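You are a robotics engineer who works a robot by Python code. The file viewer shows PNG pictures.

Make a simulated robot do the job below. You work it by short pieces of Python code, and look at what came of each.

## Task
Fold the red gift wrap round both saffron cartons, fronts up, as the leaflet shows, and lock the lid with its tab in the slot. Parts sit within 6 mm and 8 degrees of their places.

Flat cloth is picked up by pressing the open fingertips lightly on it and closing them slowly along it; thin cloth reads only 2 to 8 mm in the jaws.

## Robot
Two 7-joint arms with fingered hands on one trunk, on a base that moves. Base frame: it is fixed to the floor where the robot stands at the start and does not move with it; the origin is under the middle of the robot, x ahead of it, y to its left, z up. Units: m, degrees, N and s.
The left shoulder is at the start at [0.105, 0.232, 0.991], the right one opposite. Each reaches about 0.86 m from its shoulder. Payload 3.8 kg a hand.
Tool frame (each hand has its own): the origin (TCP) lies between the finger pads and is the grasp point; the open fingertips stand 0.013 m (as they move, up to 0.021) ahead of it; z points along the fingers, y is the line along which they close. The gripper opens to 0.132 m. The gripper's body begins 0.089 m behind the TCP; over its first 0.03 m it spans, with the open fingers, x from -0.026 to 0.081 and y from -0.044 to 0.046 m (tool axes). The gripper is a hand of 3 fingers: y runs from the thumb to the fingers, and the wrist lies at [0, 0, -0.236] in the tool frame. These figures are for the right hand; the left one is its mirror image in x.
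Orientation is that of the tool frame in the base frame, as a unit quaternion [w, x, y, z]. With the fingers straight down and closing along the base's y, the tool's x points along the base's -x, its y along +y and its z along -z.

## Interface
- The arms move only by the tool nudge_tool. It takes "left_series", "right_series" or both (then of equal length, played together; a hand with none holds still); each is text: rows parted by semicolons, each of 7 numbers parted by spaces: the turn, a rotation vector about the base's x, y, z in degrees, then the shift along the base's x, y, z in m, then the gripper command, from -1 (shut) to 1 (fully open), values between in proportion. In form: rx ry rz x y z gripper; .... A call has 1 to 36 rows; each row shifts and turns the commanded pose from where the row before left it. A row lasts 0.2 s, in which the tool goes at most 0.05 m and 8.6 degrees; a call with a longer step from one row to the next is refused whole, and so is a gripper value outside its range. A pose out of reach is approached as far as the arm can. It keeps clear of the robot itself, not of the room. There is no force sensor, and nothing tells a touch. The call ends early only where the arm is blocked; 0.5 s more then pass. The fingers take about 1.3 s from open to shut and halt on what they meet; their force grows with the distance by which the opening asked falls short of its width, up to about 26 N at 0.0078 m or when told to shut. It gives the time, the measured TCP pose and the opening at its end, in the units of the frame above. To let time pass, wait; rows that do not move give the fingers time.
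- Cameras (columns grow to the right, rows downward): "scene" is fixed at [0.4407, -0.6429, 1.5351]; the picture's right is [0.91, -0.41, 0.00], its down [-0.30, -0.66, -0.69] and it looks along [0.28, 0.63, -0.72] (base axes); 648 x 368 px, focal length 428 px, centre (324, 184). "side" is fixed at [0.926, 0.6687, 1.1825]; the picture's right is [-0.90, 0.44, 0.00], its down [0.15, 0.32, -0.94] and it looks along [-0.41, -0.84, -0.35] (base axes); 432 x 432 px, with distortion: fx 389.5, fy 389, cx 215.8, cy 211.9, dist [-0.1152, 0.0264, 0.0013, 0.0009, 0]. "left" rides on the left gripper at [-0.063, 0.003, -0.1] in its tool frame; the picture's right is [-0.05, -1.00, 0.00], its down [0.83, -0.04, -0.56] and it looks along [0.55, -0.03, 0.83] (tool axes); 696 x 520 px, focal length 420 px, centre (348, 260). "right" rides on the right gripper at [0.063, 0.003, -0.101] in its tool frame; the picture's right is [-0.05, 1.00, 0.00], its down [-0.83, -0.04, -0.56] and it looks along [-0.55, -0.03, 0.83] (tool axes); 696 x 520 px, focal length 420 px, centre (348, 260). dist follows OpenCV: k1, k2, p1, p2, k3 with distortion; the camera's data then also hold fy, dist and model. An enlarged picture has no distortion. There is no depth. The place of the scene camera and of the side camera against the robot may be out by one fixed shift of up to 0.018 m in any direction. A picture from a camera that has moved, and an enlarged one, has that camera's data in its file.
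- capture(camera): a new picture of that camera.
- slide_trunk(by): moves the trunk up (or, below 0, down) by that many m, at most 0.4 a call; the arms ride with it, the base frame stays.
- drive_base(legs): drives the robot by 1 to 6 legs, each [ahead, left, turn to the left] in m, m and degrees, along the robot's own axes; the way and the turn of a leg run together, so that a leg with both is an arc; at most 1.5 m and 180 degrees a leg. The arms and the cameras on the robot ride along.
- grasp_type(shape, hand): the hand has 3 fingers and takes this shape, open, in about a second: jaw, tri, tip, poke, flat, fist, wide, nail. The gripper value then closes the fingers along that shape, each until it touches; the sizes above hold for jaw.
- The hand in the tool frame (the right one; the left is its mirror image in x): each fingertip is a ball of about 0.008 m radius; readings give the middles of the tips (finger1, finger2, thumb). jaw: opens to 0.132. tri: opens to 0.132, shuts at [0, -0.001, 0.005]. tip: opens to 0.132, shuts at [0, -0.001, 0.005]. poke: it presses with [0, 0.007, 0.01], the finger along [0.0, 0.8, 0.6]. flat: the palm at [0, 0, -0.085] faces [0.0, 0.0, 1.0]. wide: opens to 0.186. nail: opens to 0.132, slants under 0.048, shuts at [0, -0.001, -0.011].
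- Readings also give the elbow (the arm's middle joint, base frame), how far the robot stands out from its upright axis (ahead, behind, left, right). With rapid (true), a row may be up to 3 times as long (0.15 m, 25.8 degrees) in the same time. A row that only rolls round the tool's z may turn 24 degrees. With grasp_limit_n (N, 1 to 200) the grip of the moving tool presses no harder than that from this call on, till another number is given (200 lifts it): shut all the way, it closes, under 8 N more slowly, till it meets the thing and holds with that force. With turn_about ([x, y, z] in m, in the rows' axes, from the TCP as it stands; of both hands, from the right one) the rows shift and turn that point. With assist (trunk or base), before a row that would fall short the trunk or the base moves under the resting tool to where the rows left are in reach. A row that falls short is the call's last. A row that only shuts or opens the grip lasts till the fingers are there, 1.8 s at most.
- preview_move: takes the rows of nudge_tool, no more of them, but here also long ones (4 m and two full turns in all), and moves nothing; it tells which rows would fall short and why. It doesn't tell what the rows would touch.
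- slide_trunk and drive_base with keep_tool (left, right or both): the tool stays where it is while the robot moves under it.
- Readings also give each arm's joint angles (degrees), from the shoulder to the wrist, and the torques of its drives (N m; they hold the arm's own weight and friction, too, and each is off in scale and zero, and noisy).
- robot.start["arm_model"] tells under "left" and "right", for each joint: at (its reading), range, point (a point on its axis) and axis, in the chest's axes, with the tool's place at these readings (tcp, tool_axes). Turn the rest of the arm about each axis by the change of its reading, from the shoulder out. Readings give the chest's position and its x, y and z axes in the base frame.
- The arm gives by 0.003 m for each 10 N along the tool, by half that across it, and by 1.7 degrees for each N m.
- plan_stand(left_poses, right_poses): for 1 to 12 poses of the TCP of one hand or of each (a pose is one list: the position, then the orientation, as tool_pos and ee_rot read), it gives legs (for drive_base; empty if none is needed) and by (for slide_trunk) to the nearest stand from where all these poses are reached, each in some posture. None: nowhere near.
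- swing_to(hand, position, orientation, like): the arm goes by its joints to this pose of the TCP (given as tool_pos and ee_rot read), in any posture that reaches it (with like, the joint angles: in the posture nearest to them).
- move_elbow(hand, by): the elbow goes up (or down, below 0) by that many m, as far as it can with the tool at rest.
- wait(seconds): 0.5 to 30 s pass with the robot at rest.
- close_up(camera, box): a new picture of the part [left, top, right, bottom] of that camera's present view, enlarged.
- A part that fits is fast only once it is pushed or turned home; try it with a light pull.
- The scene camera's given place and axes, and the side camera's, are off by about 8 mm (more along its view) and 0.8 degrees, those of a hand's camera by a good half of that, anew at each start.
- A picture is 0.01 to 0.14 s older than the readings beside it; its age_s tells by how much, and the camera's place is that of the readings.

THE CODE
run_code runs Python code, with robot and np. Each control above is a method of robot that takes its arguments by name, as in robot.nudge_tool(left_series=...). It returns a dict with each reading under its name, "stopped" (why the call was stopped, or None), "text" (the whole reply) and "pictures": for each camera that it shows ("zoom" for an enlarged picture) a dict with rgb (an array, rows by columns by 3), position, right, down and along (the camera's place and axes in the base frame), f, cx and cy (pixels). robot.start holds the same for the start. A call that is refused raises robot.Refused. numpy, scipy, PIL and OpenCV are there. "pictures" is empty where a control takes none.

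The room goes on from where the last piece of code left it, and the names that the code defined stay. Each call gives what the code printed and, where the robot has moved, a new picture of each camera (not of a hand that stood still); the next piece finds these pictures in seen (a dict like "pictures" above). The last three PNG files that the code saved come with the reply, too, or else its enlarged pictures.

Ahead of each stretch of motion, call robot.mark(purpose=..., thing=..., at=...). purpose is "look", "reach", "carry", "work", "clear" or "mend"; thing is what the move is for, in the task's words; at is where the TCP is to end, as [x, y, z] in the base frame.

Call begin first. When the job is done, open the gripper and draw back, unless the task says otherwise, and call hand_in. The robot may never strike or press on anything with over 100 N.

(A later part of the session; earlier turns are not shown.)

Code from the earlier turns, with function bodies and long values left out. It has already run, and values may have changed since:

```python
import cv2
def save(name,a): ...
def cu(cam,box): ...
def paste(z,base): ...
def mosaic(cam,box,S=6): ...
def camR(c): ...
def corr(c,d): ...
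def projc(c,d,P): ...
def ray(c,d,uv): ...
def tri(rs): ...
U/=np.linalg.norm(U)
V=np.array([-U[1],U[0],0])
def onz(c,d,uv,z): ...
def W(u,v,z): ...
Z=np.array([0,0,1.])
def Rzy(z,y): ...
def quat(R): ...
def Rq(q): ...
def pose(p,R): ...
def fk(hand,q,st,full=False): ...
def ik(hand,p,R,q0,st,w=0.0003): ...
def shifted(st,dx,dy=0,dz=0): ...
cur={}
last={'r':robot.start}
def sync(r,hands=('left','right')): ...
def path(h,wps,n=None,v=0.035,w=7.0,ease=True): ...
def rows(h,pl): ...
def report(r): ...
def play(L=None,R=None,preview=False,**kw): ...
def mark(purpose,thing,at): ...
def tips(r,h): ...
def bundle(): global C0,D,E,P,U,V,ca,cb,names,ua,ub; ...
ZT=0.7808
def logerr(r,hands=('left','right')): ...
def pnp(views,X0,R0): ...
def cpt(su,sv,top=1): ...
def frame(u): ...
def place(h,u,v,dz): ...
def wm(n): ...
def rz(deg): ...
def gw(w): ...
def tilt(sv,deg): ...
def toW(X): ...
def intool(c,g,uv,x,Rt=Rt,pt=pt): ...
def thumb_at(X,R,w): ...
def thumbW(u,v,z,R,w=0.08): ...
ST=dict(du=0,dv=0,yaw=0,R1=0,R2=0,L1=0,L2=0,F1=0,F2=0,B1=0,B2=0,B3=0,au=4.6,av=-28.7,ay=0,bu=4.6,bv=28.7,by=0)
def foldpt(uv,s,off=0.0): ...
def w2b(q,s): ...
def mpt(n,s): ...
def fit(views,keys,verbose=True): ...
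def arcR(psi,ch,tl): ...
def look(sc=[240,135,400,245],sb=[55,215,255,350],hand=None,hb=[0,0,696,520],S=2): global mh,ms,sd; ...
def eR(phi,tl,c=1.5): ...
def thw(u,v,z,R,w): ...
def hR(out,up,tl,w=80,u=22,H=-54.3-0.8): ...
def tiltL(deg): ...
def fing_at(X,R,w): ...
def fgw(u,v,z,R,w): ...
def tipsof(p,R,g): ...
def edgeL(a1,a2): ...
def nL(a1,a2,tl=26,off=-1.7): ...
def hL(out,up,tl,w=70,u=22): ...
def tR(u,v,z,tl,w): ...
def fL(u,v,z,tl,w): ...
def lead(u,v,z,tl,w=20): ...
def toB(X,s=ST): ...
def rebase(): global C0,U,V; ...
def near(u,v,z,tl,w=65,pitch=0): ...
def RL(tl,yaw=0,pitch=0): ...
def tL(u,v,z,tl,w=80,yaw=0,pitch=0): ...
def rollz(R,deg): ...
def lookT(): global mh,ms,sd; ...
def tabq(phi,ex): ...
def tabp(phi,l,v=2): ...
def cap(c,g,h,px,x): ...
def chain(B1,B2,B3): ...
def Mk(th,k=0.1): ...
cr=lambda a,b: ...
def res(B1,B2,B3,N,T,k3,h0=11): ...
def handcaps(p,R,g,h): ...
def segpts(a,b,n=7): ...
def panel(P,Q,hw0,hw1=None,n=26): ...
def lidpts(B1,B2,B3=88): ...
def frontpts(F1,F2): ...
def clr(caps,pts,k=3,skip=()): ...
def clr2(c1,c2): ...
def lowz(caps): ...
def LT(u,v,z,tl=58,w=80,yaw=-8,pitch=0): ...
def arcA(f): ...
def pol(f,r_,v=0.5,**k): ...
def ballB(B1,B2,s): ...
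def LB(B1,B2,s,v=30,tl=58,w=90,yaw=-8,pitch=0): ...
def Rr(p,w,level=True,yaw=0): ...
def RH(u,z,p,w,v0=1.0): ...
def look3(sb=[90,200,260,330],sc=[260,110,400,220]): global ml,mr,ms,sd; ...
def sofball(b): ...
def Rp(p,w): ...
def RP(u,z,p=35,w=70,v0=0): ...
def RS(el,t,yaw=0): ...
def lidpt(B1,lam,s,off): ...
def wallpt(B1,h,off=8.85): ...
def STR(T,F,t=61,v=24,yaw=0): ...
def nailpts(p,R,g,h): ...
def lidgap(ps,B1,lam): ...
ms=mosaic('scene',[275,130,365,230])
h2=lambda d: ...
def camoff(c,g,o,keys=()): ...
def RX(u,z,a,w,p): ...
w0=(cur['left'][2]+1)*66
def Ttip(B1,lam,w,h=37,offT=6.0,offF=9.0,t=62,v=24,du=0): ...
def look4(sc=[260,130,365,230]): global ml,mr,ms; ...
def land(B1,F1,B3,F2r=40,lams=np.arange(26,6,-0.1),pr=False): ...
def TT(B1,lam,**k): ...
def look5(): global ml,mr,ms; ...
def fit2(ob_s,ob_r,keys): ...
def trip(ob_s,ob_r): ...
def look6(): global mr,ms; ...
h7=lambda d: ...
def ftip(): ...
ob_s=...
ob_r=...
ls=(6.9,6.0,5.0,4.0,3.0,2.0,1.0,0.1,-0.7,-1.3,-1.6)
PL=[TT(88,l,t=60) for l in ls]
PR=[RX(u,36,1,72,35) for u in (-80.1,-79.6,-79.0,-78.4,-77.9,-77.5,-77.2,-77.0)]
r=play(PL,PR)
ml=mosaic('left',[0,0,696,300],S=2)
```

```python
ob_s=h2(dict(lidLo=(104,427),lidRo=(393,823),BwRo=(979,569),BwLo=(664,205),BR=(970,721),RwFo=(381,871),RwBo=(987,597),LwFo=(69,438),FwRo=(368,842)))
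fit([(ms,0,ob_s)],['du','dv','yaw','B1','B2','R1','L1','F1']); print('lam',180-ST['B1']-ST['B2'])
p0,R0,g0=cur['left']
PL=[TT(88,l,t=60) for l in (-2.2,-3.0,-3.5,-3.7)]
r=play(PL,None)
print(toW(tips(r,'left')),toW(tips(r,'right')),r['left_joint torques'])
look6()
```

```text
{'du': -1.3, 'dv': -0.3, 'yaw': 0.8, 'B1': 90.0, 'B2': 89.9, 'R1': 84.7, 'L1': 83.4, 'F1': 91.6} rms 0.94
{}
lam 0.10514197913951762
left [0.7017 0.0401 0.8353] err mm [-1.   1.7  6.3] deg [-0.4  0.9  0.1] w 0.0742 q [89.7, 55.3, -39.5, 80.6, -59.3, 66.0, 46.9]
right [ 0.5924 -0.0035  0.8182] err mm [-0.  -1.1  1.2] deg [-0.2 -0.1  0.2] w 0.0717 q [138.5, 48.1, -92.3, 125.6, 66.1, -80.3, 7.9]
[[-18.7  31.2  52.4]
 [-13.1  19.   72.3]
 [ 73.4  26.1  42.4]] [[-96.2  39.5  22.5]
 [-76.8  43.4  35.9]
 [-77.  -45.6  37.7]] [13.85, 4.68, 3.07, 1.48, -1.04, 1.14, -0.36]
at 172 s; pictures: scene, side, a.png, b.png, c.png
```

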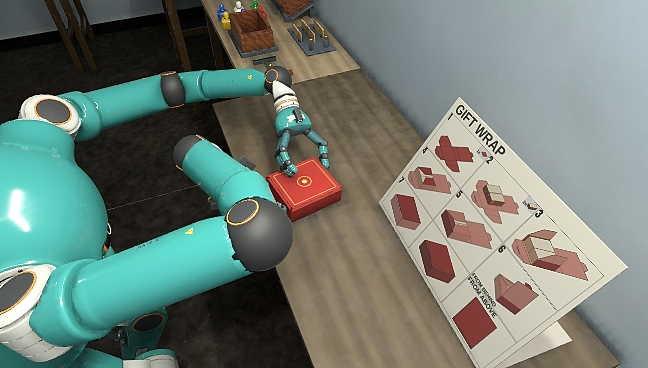

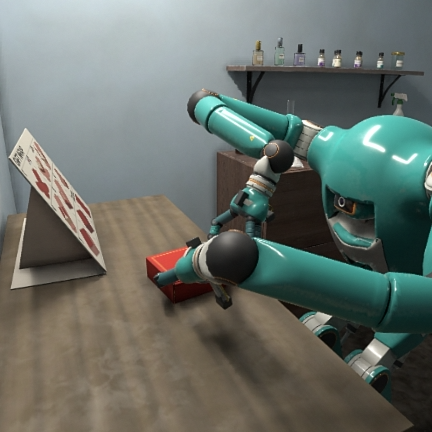

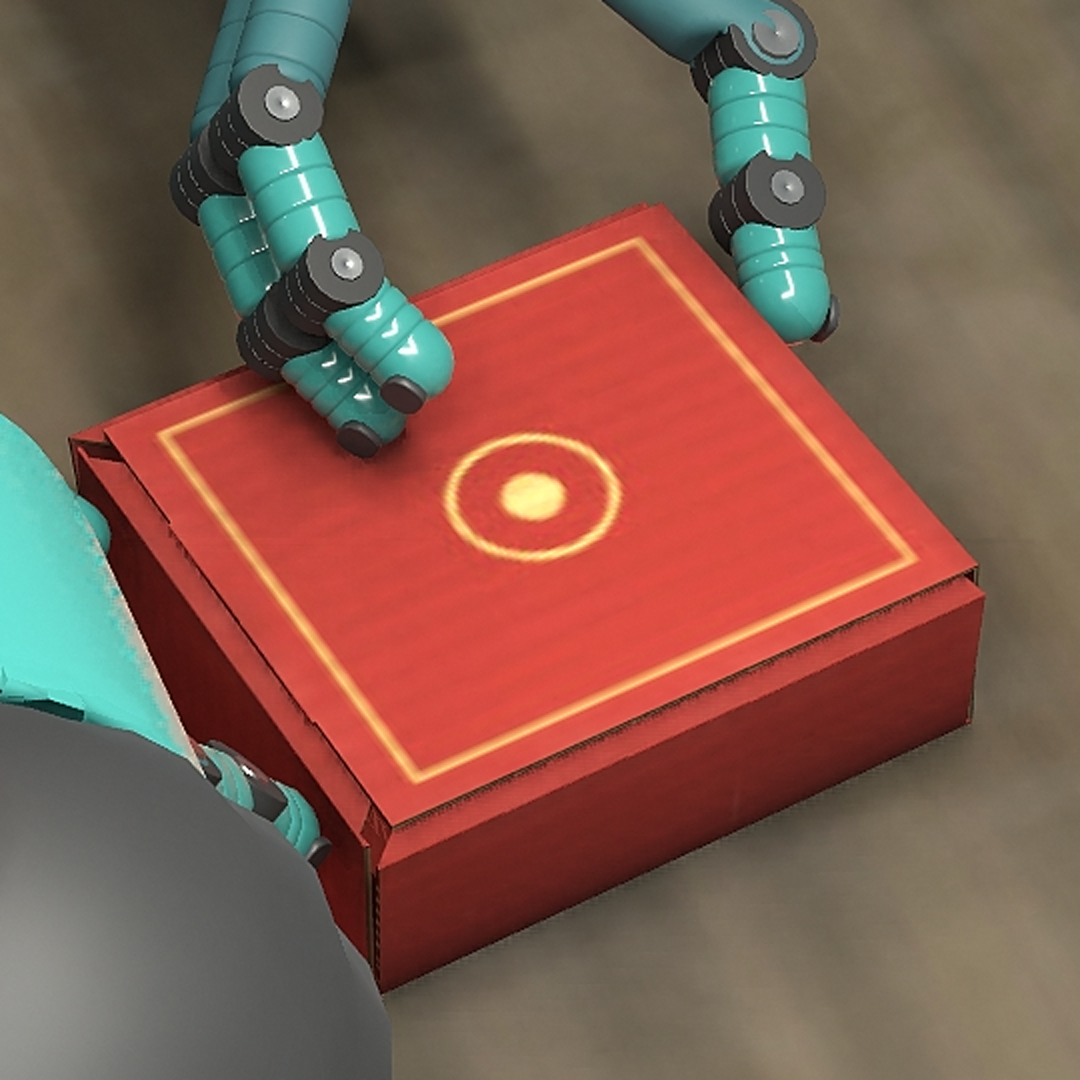

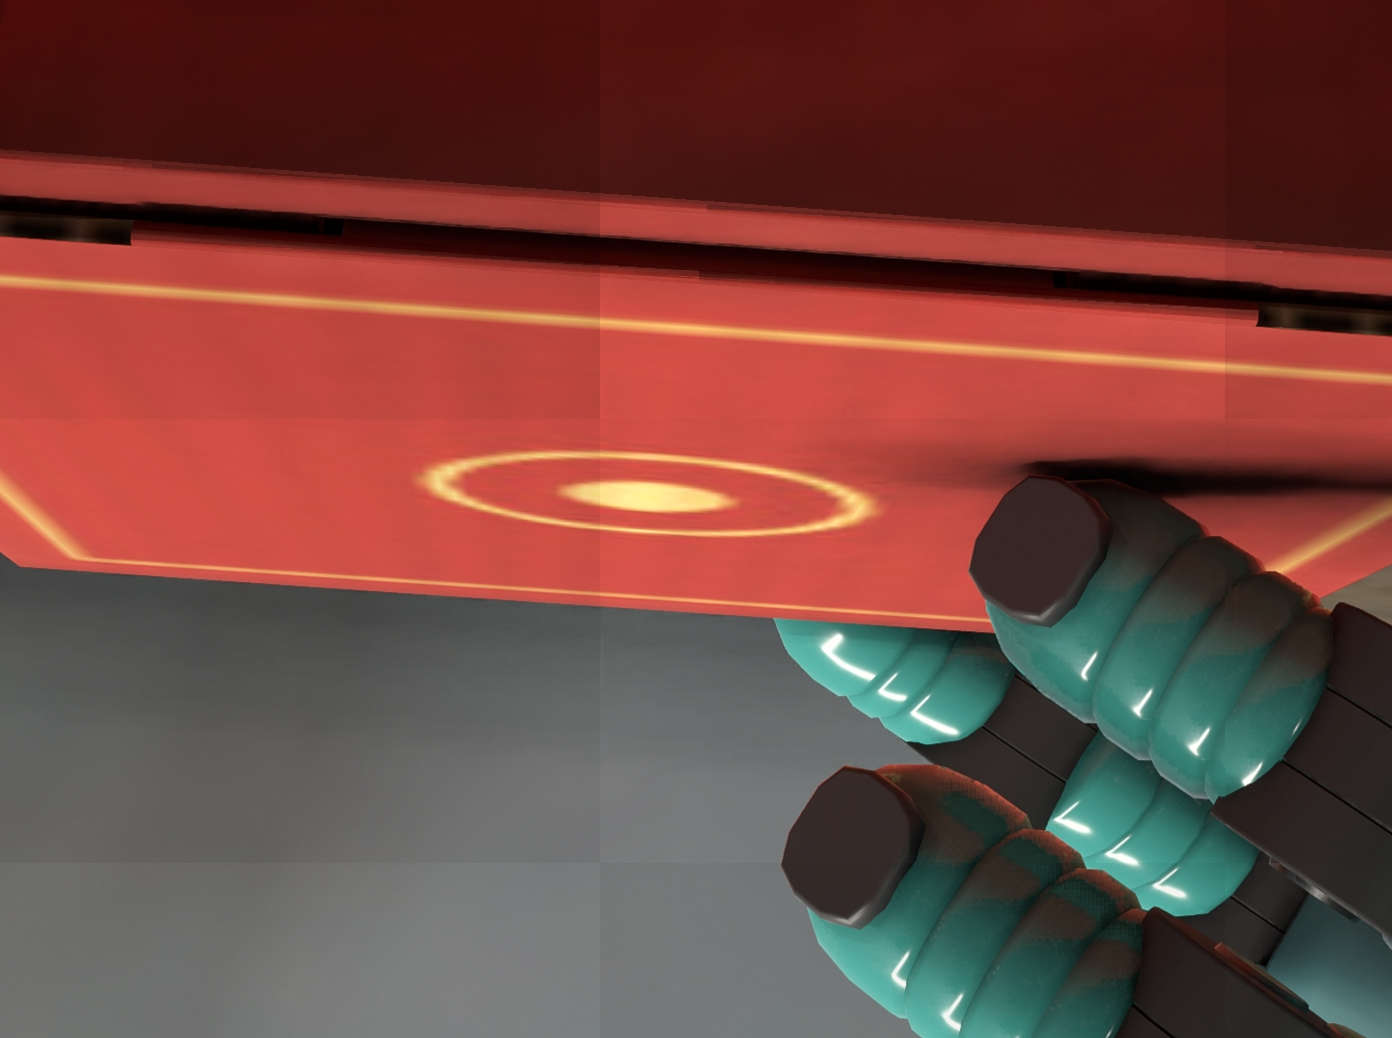

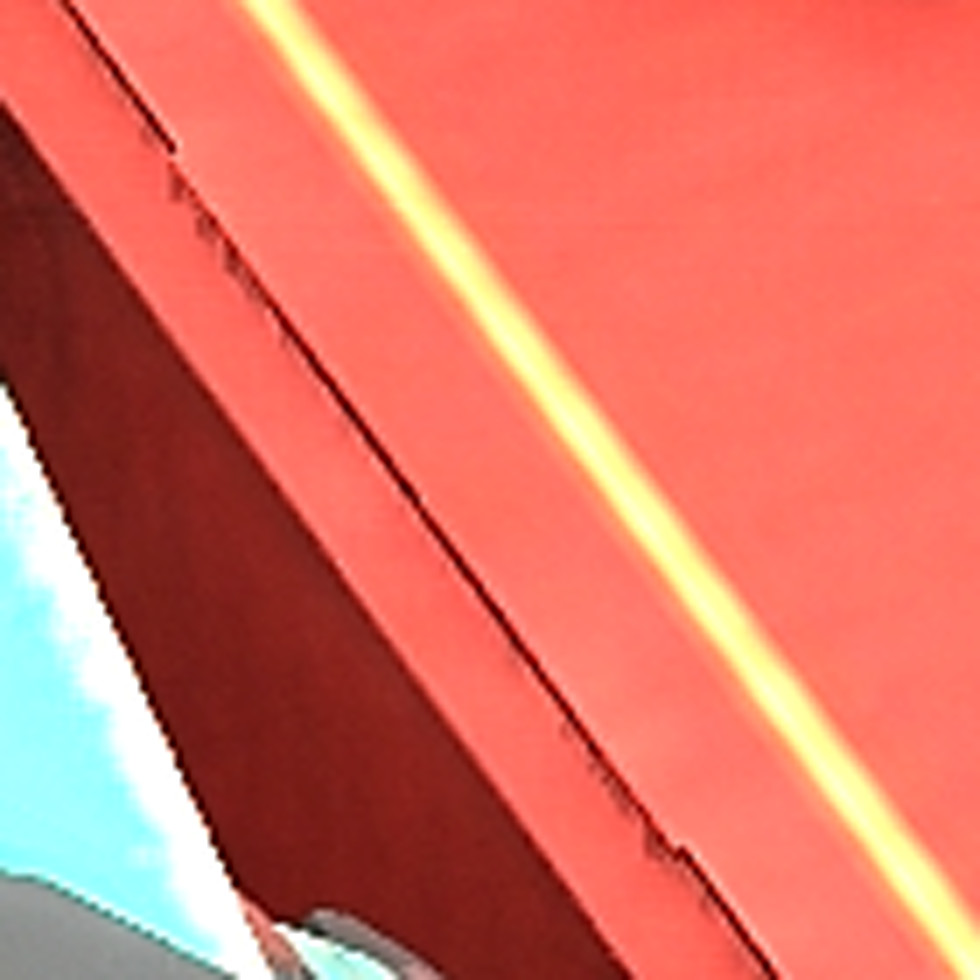

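```python
p0,R0,g0=cur['left']
PL=[(p0-R0[:,1]*0.0025,R0,gw((w0+5)/1000)),(p0-R0[:,1]*0.005,R0,gw((w0+10)/1000))]
PL+=[PL[-1]]
pa,_,ga=PL[-1]
PL+=[(pa+Z*dz/1000,R0,ga) for dz in (1.5,3.5,6,8.5,10.5,11.5)]
PR=[RX(u,36,1,72,35) for u in (-78,-80.5,-83,-85)]
mark('clear','lid of the gift wrap',PL[-1][0])
r=play(PL,PR)
print(toW(tips(r,'left')),toW(tips(r,'right')),r['left_joint torques'])
look6()
```

```text
left [0.7072 0.0413 0.8405] err mm [-0.3  2.4  1.1] deg [ 0.  -0.2 -0.1] w 0.0845 q [90.8, 55.2, -39.5, 79.8, -59.7, 66.7, 46.5]
right [ 0.5847 -0.0032  0.8168] err mm [ 0.2  0.1 -0.2] deg [-0.3 -0.1  0.1] w 0.0717 q [138.6, 47.9, -92.2, 126.9, 65.9, -81.0, 9.3]
[[-18.1  32.3  58.8]
 [-13.4  20.7  78.4]
 [ 83.6  27.3  46.7]] [[-103.7   40.6   21. ]
 [ -84.5   44.8   35.5]
 [ -84.7  -44.5   36.4]] [19.87, 5.86, 7.71, 1.38, 0.72, -0.37, 0.11]
at 174 s; pictures: scene, right, left, side, a.png, b.png, c.png
```

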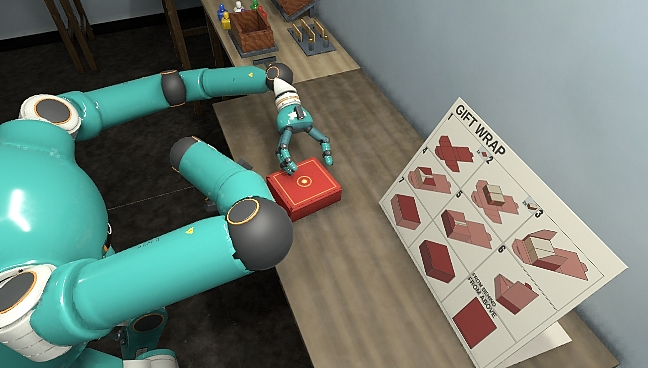

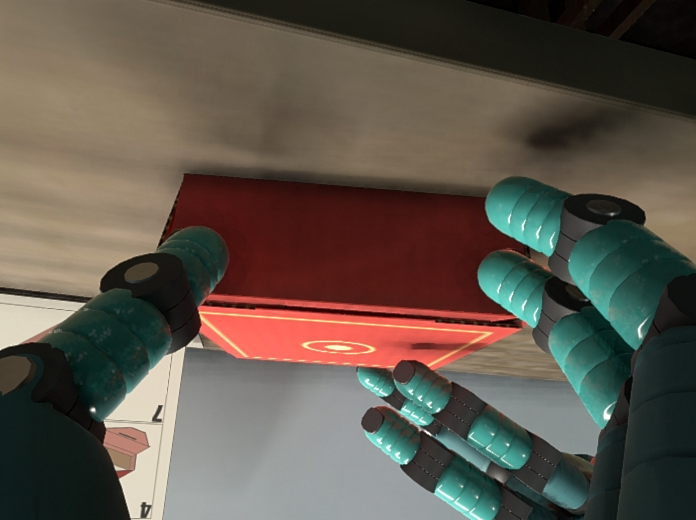

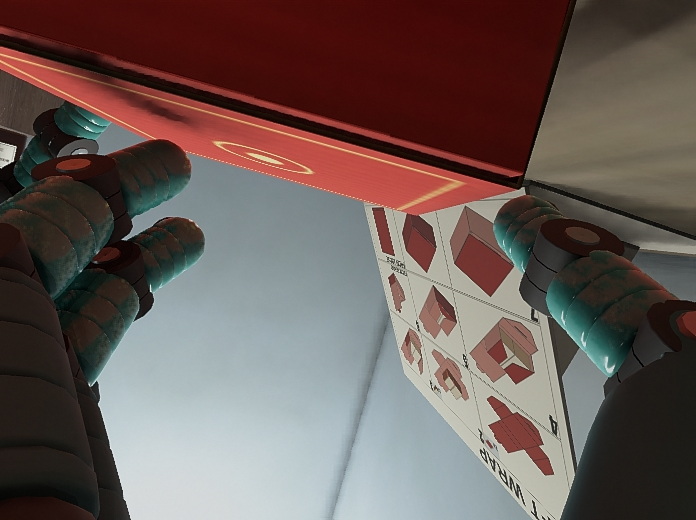

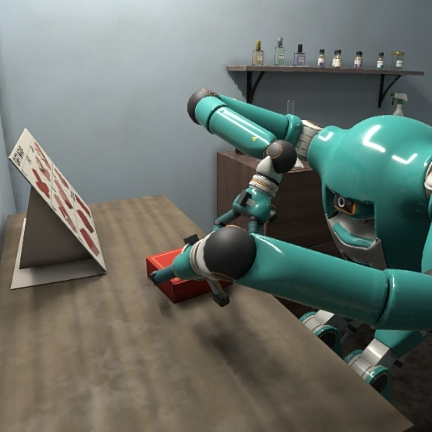

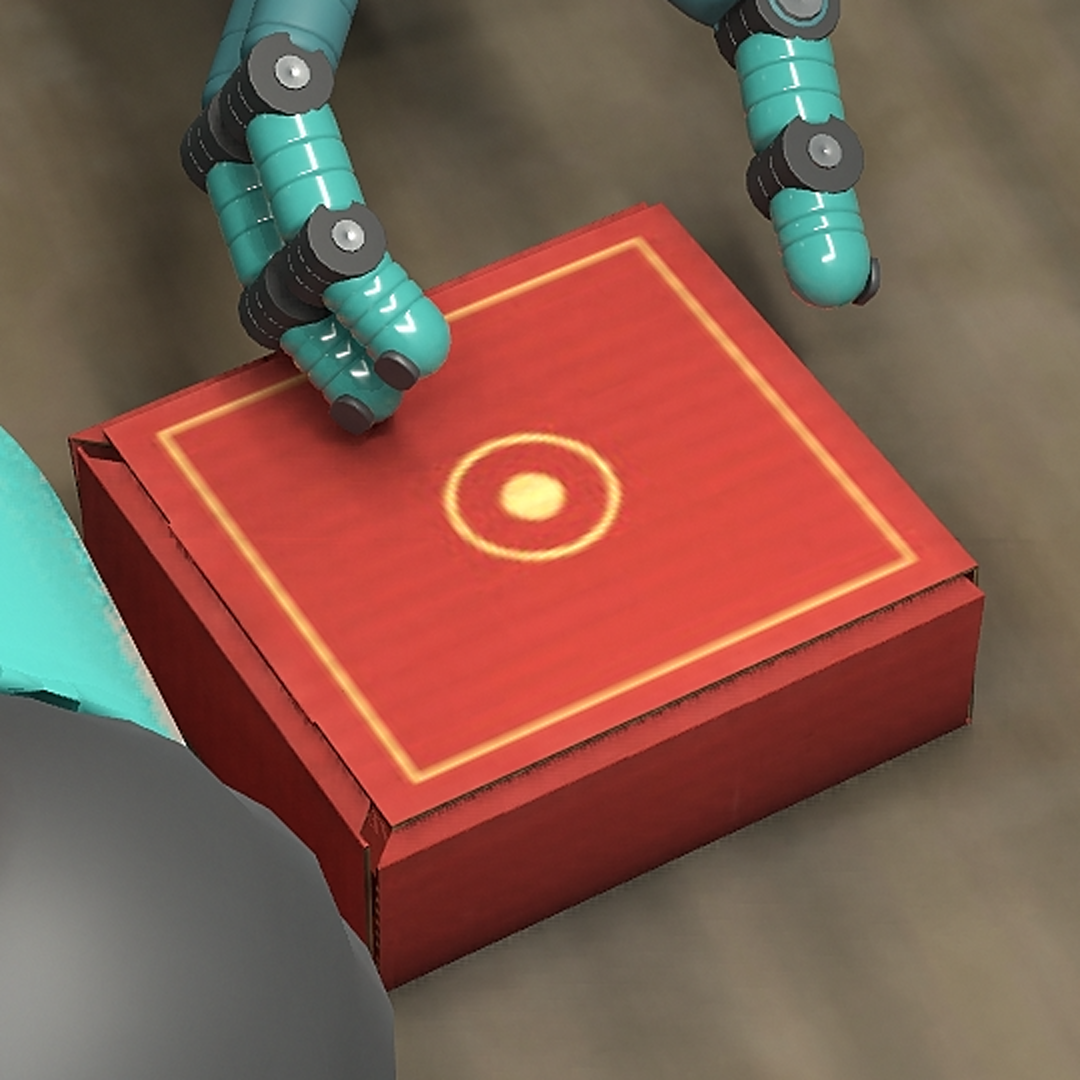

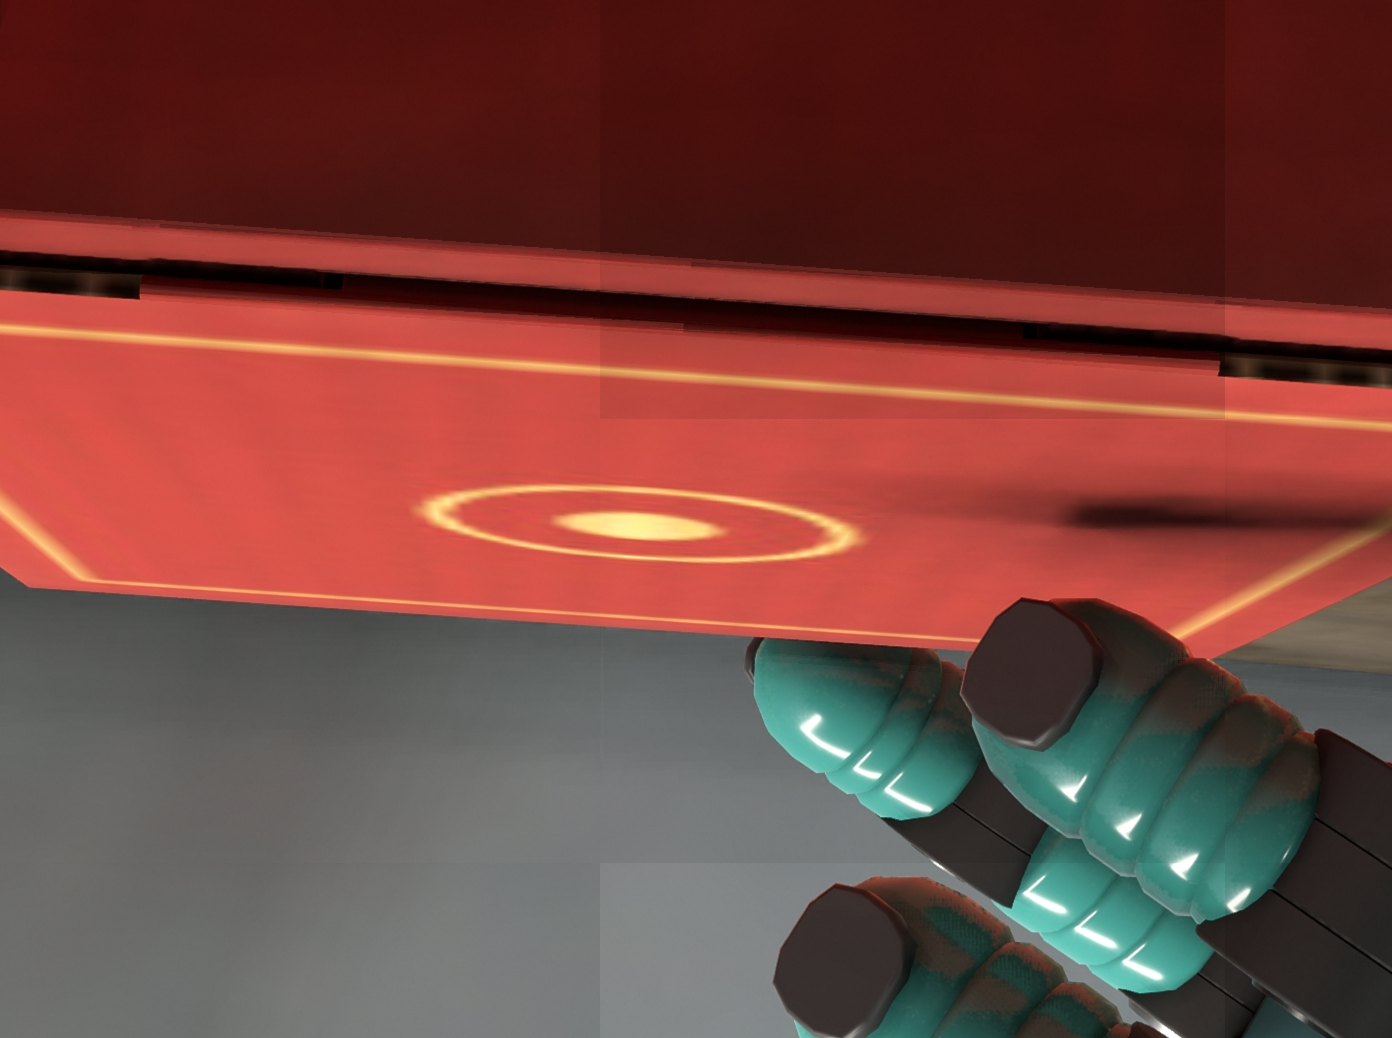

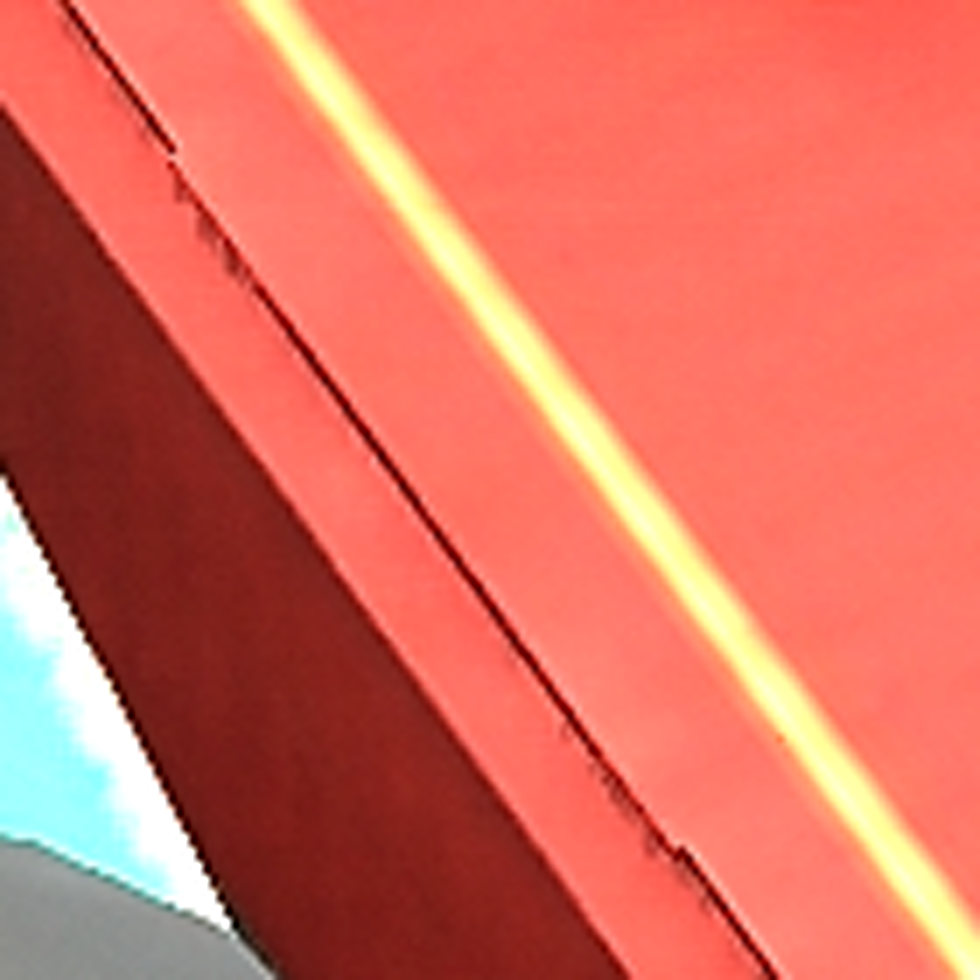

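```python
p0,R0,g0=cur['left']
PL=path('left',[(p0+V*0.015+Z*0.025-U*0.005,R0,gw(0.1)),(p0+V*0.09+Z*0.11-U*0.06,RS(15,48),1.0)],v=0.025)
print(len(PL),min(clr(handcaps(*p,'left'),lidpts(90,90),1)[0] for p in PL))
mark('clear','gift wrap',PL[-1][0])
r=play(PL,None)
sd=mosaic('side',[130,235,250,320]); save('a.png',cv2.resize(sd['rgb'],None,fx=2,fy=2,interpolation=cv2.INTER_CUBIC))
ms=mosaic('scene',[260,140,350,230]); save('b.png',cv2.resize(ms['rgb'],None,fx=2,fy=2,interpolation=cv2.INTER_CUBIC))
ml=mosaic('left',[0,0,696,520],S=2); save('c.png',ml['rgb'])
```

```text
9 (9.8, 'fn0')
left [0.6374 0.121  0.9503] err mm [-0.5 -0.8  0.9] deg [ 0.2 -0.4 -0.2] w 0.1321 q [99.9, 71.4, -36.6, 90.4, -53.4, 83.1, 60.8]
right [ 0.5848 -0.0033  0.8167] err mm [ 0.3  0.  -0.3] deg [-0.3 -0.1  0.1] w 0.0717 q [138.5, 47.9, -92.2, 126.9, 65.9, -81.0, 9.3]
at 176 s; pictures: scene, left, side, a.png, b.png, c.png
```

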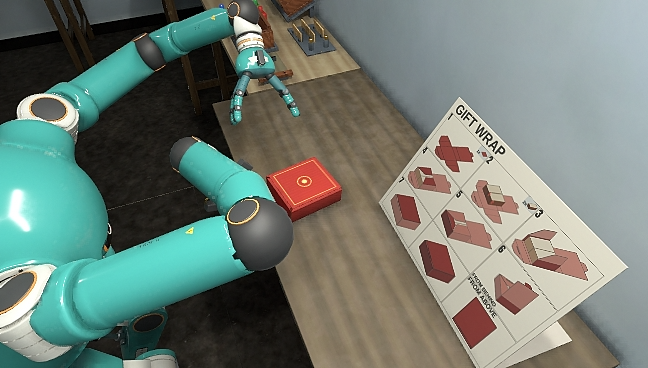

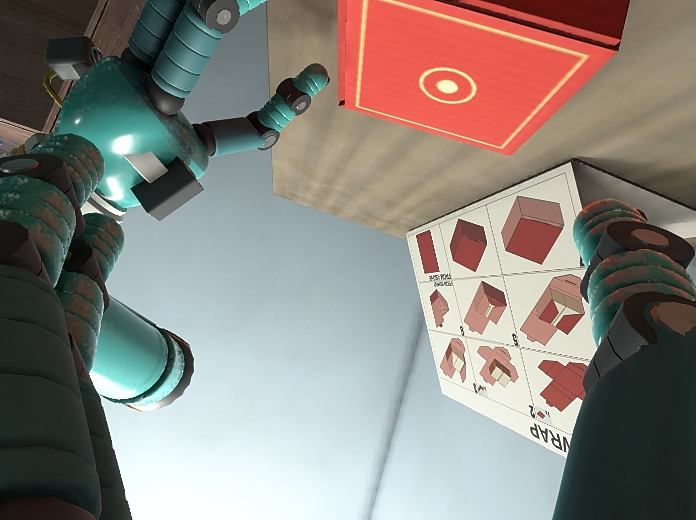

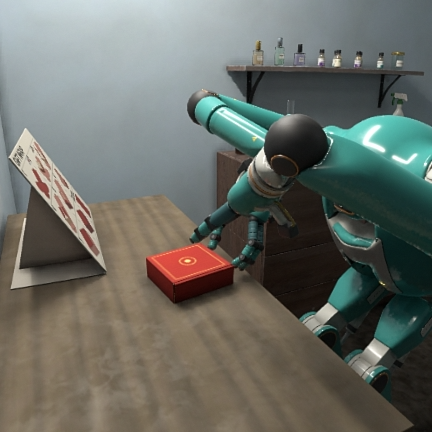

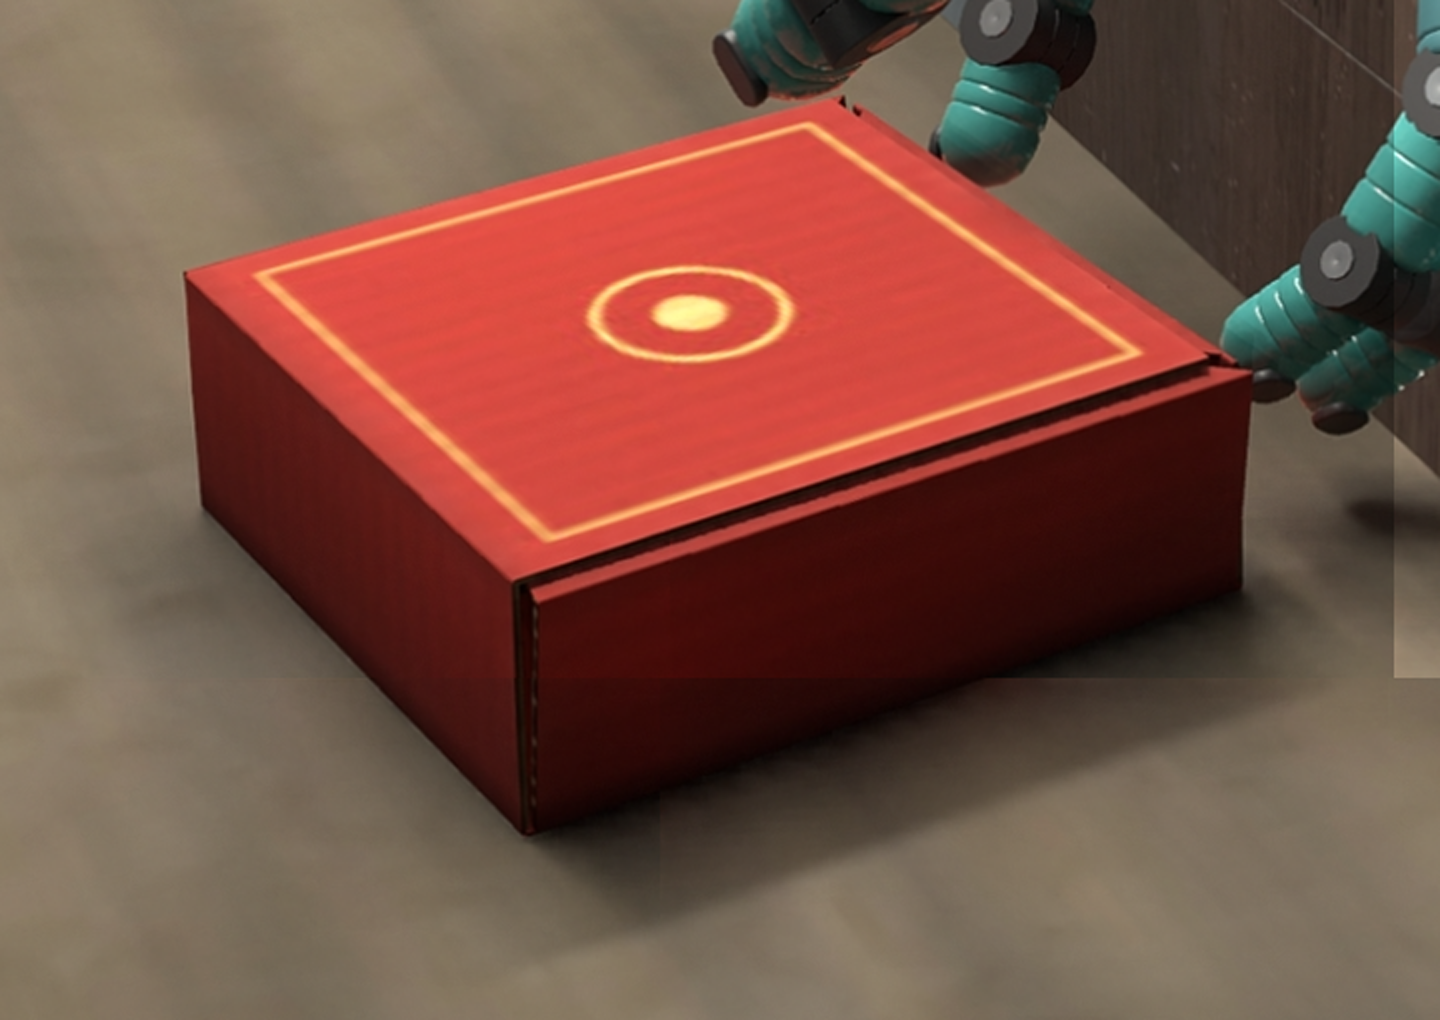

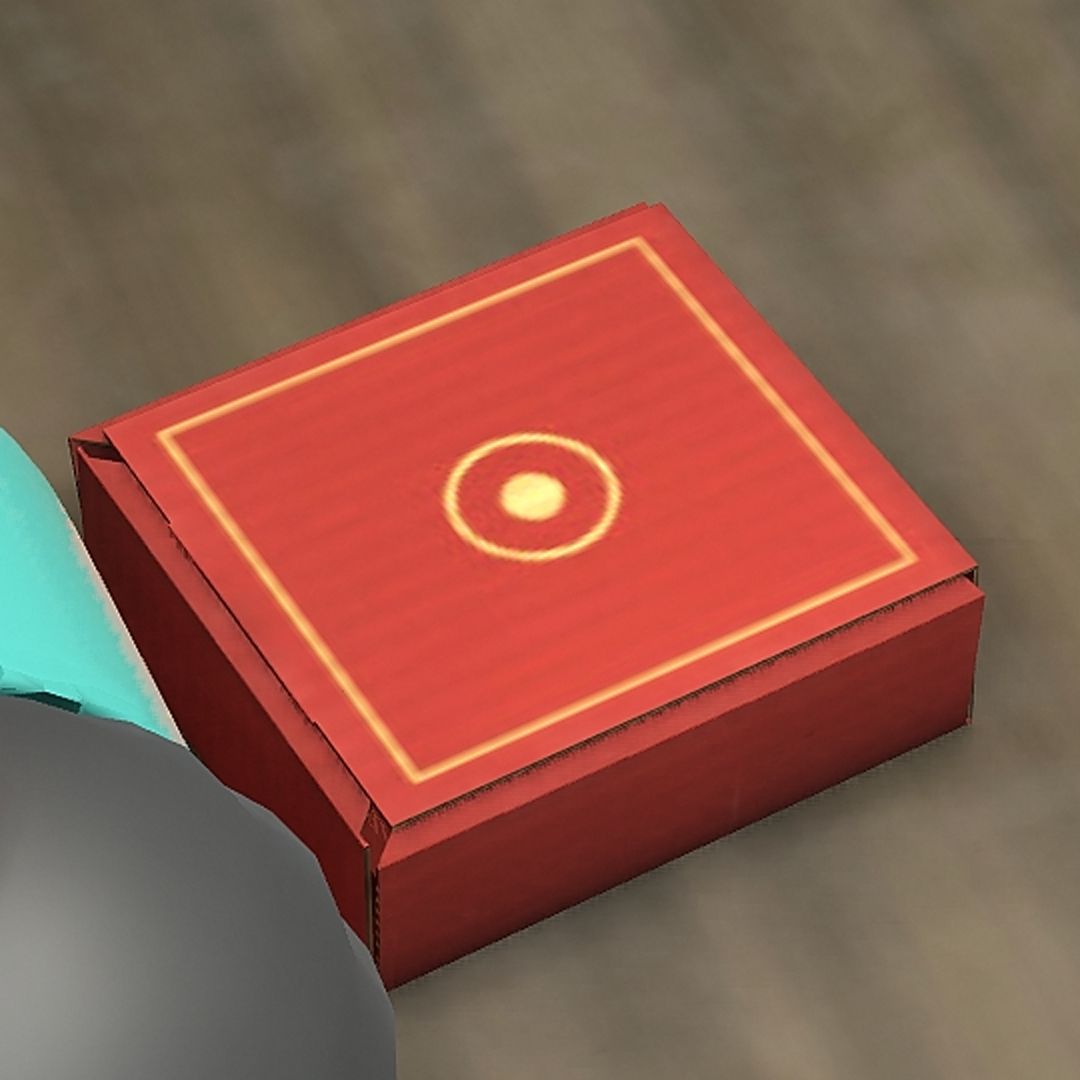

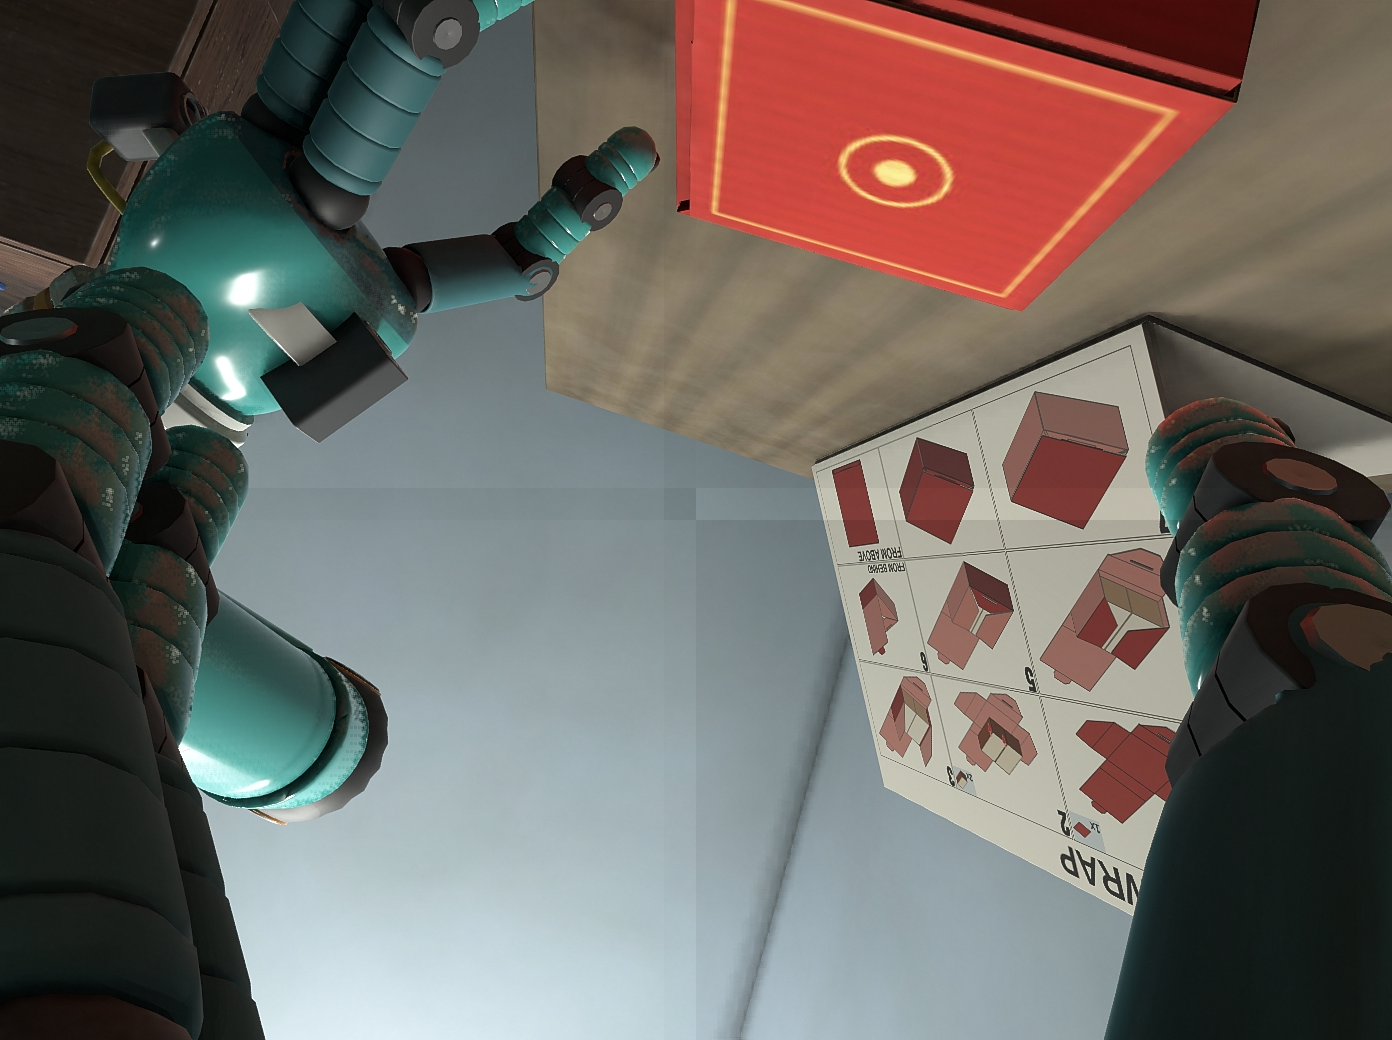

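```python
o1=h2(dict(BwLo=(513,582),BwRo=(186,273),BL=(528,834),BR=(203,507),LwBo=(537,602),LwFo=(1252,370),FL=(1241,588),lidLo=(1212,355),RwFo=(843,96)))
o0=h2(dict(lidLo=(103,430),lidRo=(392,826),BwRo=(978,569),BwLo=(663,205),BR=(969,722),RwFo=(381,871),RwBo=(986,597),LwFo=(69,438),LwBo=(646,203),FwRo=(365,845),FwLo=(78,446)))
fit([(sd,1,o1)],['du','dv','yaw','B1','B2','R1','L1'])
fit([(ms,0,o0)],['du','dv','yaw','B1','B2','R1','L1','F1'])
fit([(ms,0,o0),(sd,1,o1)],['du','dv','yaw','B1','B2','R1','L1','F1'])
```

```text
{'du': -1.4, 'dv': 1.8, 'yaw': 1.1, 'B1': 88.4, 'B2': 91.7, 'R1': 82.3, 'L1': 88.7} rms 1.87
{'BL': [5, 0], 'BR': [4, -2]}
{'du': -1.4, 'dv': -0.2, 'yaw': 0.8, 'B1': 90.2, 'B2': 90.1, 'R1': 84.6, 'L1': 83.7, 'F1': 90.7} rms 0.75
{}
{'du': -1.4, 'dv': 0.5, 'yaw': 0.9, 'B1': 89.6, 'B2': 90.9, 'R1': 83.7, 'L1': 85.8, 'F1': 90.8} rms 1.79
{'BwRo': [0, -4]}
{'BwLo': [1, -5], 'BR': [2, -4], 'LwFo': [-1, 4]}
at 176 s; pictures: none, as the robot has not moved
```

```python
ST.update(du=-1.4,dv=0.1,yaw=0.85); rebase()
Rs_=Rr(25,121,False)
pT=W(-0.035,0,ZT+0.033)-Rs_@np.array([0,0,0.0045])
mark('reach','side walls of the gift wrap',pT)
r=robot.grasp_type(shape='wide',hand='right'); last['r']=r; cur['right'][2]=1.0
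print(r['right_fingertips'],r['right_gripper_width'],toW(tips(r,'right')))
gW=lambda w: 2*w/186-1
PR=path('right',[(cur['right'][0]+U*0.02+Z*0.002,None,gW(175)),(pT,Rs_,gW(150))],v=0.012,w=4)
print(len(PR)); print(robot.preview_move(right_series=rows('right',PR))['text'])
```

```text
frame [0.6751 0.0072 0.7819] 7.187316597532952
[[0.0122, 0.1012, -0.0109], [-0.0113, 0.0991, -0.011], [0.0001, -0.0975, -0.0113]] 0.1547 [[-117.1   99.9   29.5]
 [ -97.8  100.9   43.1]
 [ -87.9  -95.5   53.2]]
7
every row is in reach
right fingertips at the last pose, as now bent (base frame): [[0.609, 0.101, 0.824], [0.631, 0.102, 0.833], [0.645, -0.097, 0.83]]
at 177 s; pictures: scene, right, side
```

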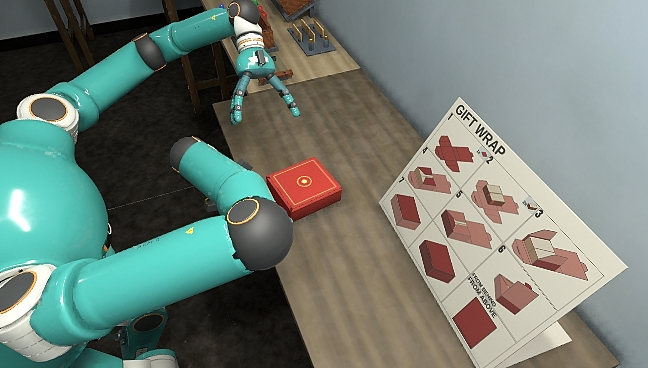

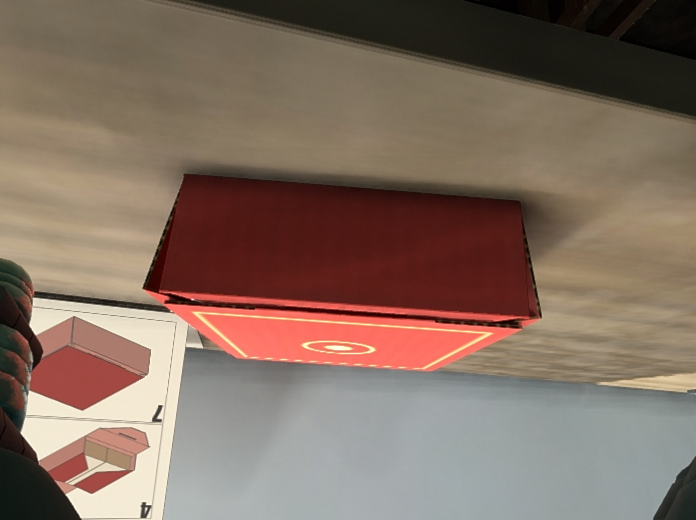

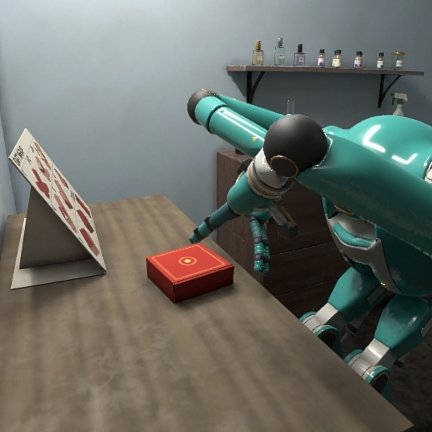

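```python
PR=path('right',[(cur['right'][0]+U*0.02+Z*0.002,None,0.88),(pT,Rs_,0.62)],n=8,v=0.012,w=4)
r=play(None,PR)
print(r['right_fingertips'],toW(tips(r,'right')))
mr=mosaic('right',[0,0,696,520],S=2); save('b.png',mr['rgb'])
sd=mosaic('side',[130,215,270,320]); save('a.png',sd['rgb'])
```

```text
left [0.6373 0.1218 0.9506] err mm [-0.6  0.   1.2] deg [ 0.2 -0.4 -0.2] w 0.1321 q [99.9, 71.3, -36.6, 90.2, -53.4, 83.1, 60.6]
right [0.6373 0.0019 0.8179] err mm [-1.1 -0.6  0. ] deg [-0.1 -0.1  0.2] w 0.1548 q [135.7, 47.7, -88.8, 109.2, 78.3, -76.5, -3.6]
[[0.0118, 0.0828, 0.0003], [-0.0118, 0.0834, -0.0007], [-0.0001, -0.0832, -0.0017]] [[-49.   82.3  31.7]
 [-28.   82.9  42.6]
 [-38.5 -83.7  38.8]]
at 179 s; pictures: scene, right, side, b.png, a.png
```

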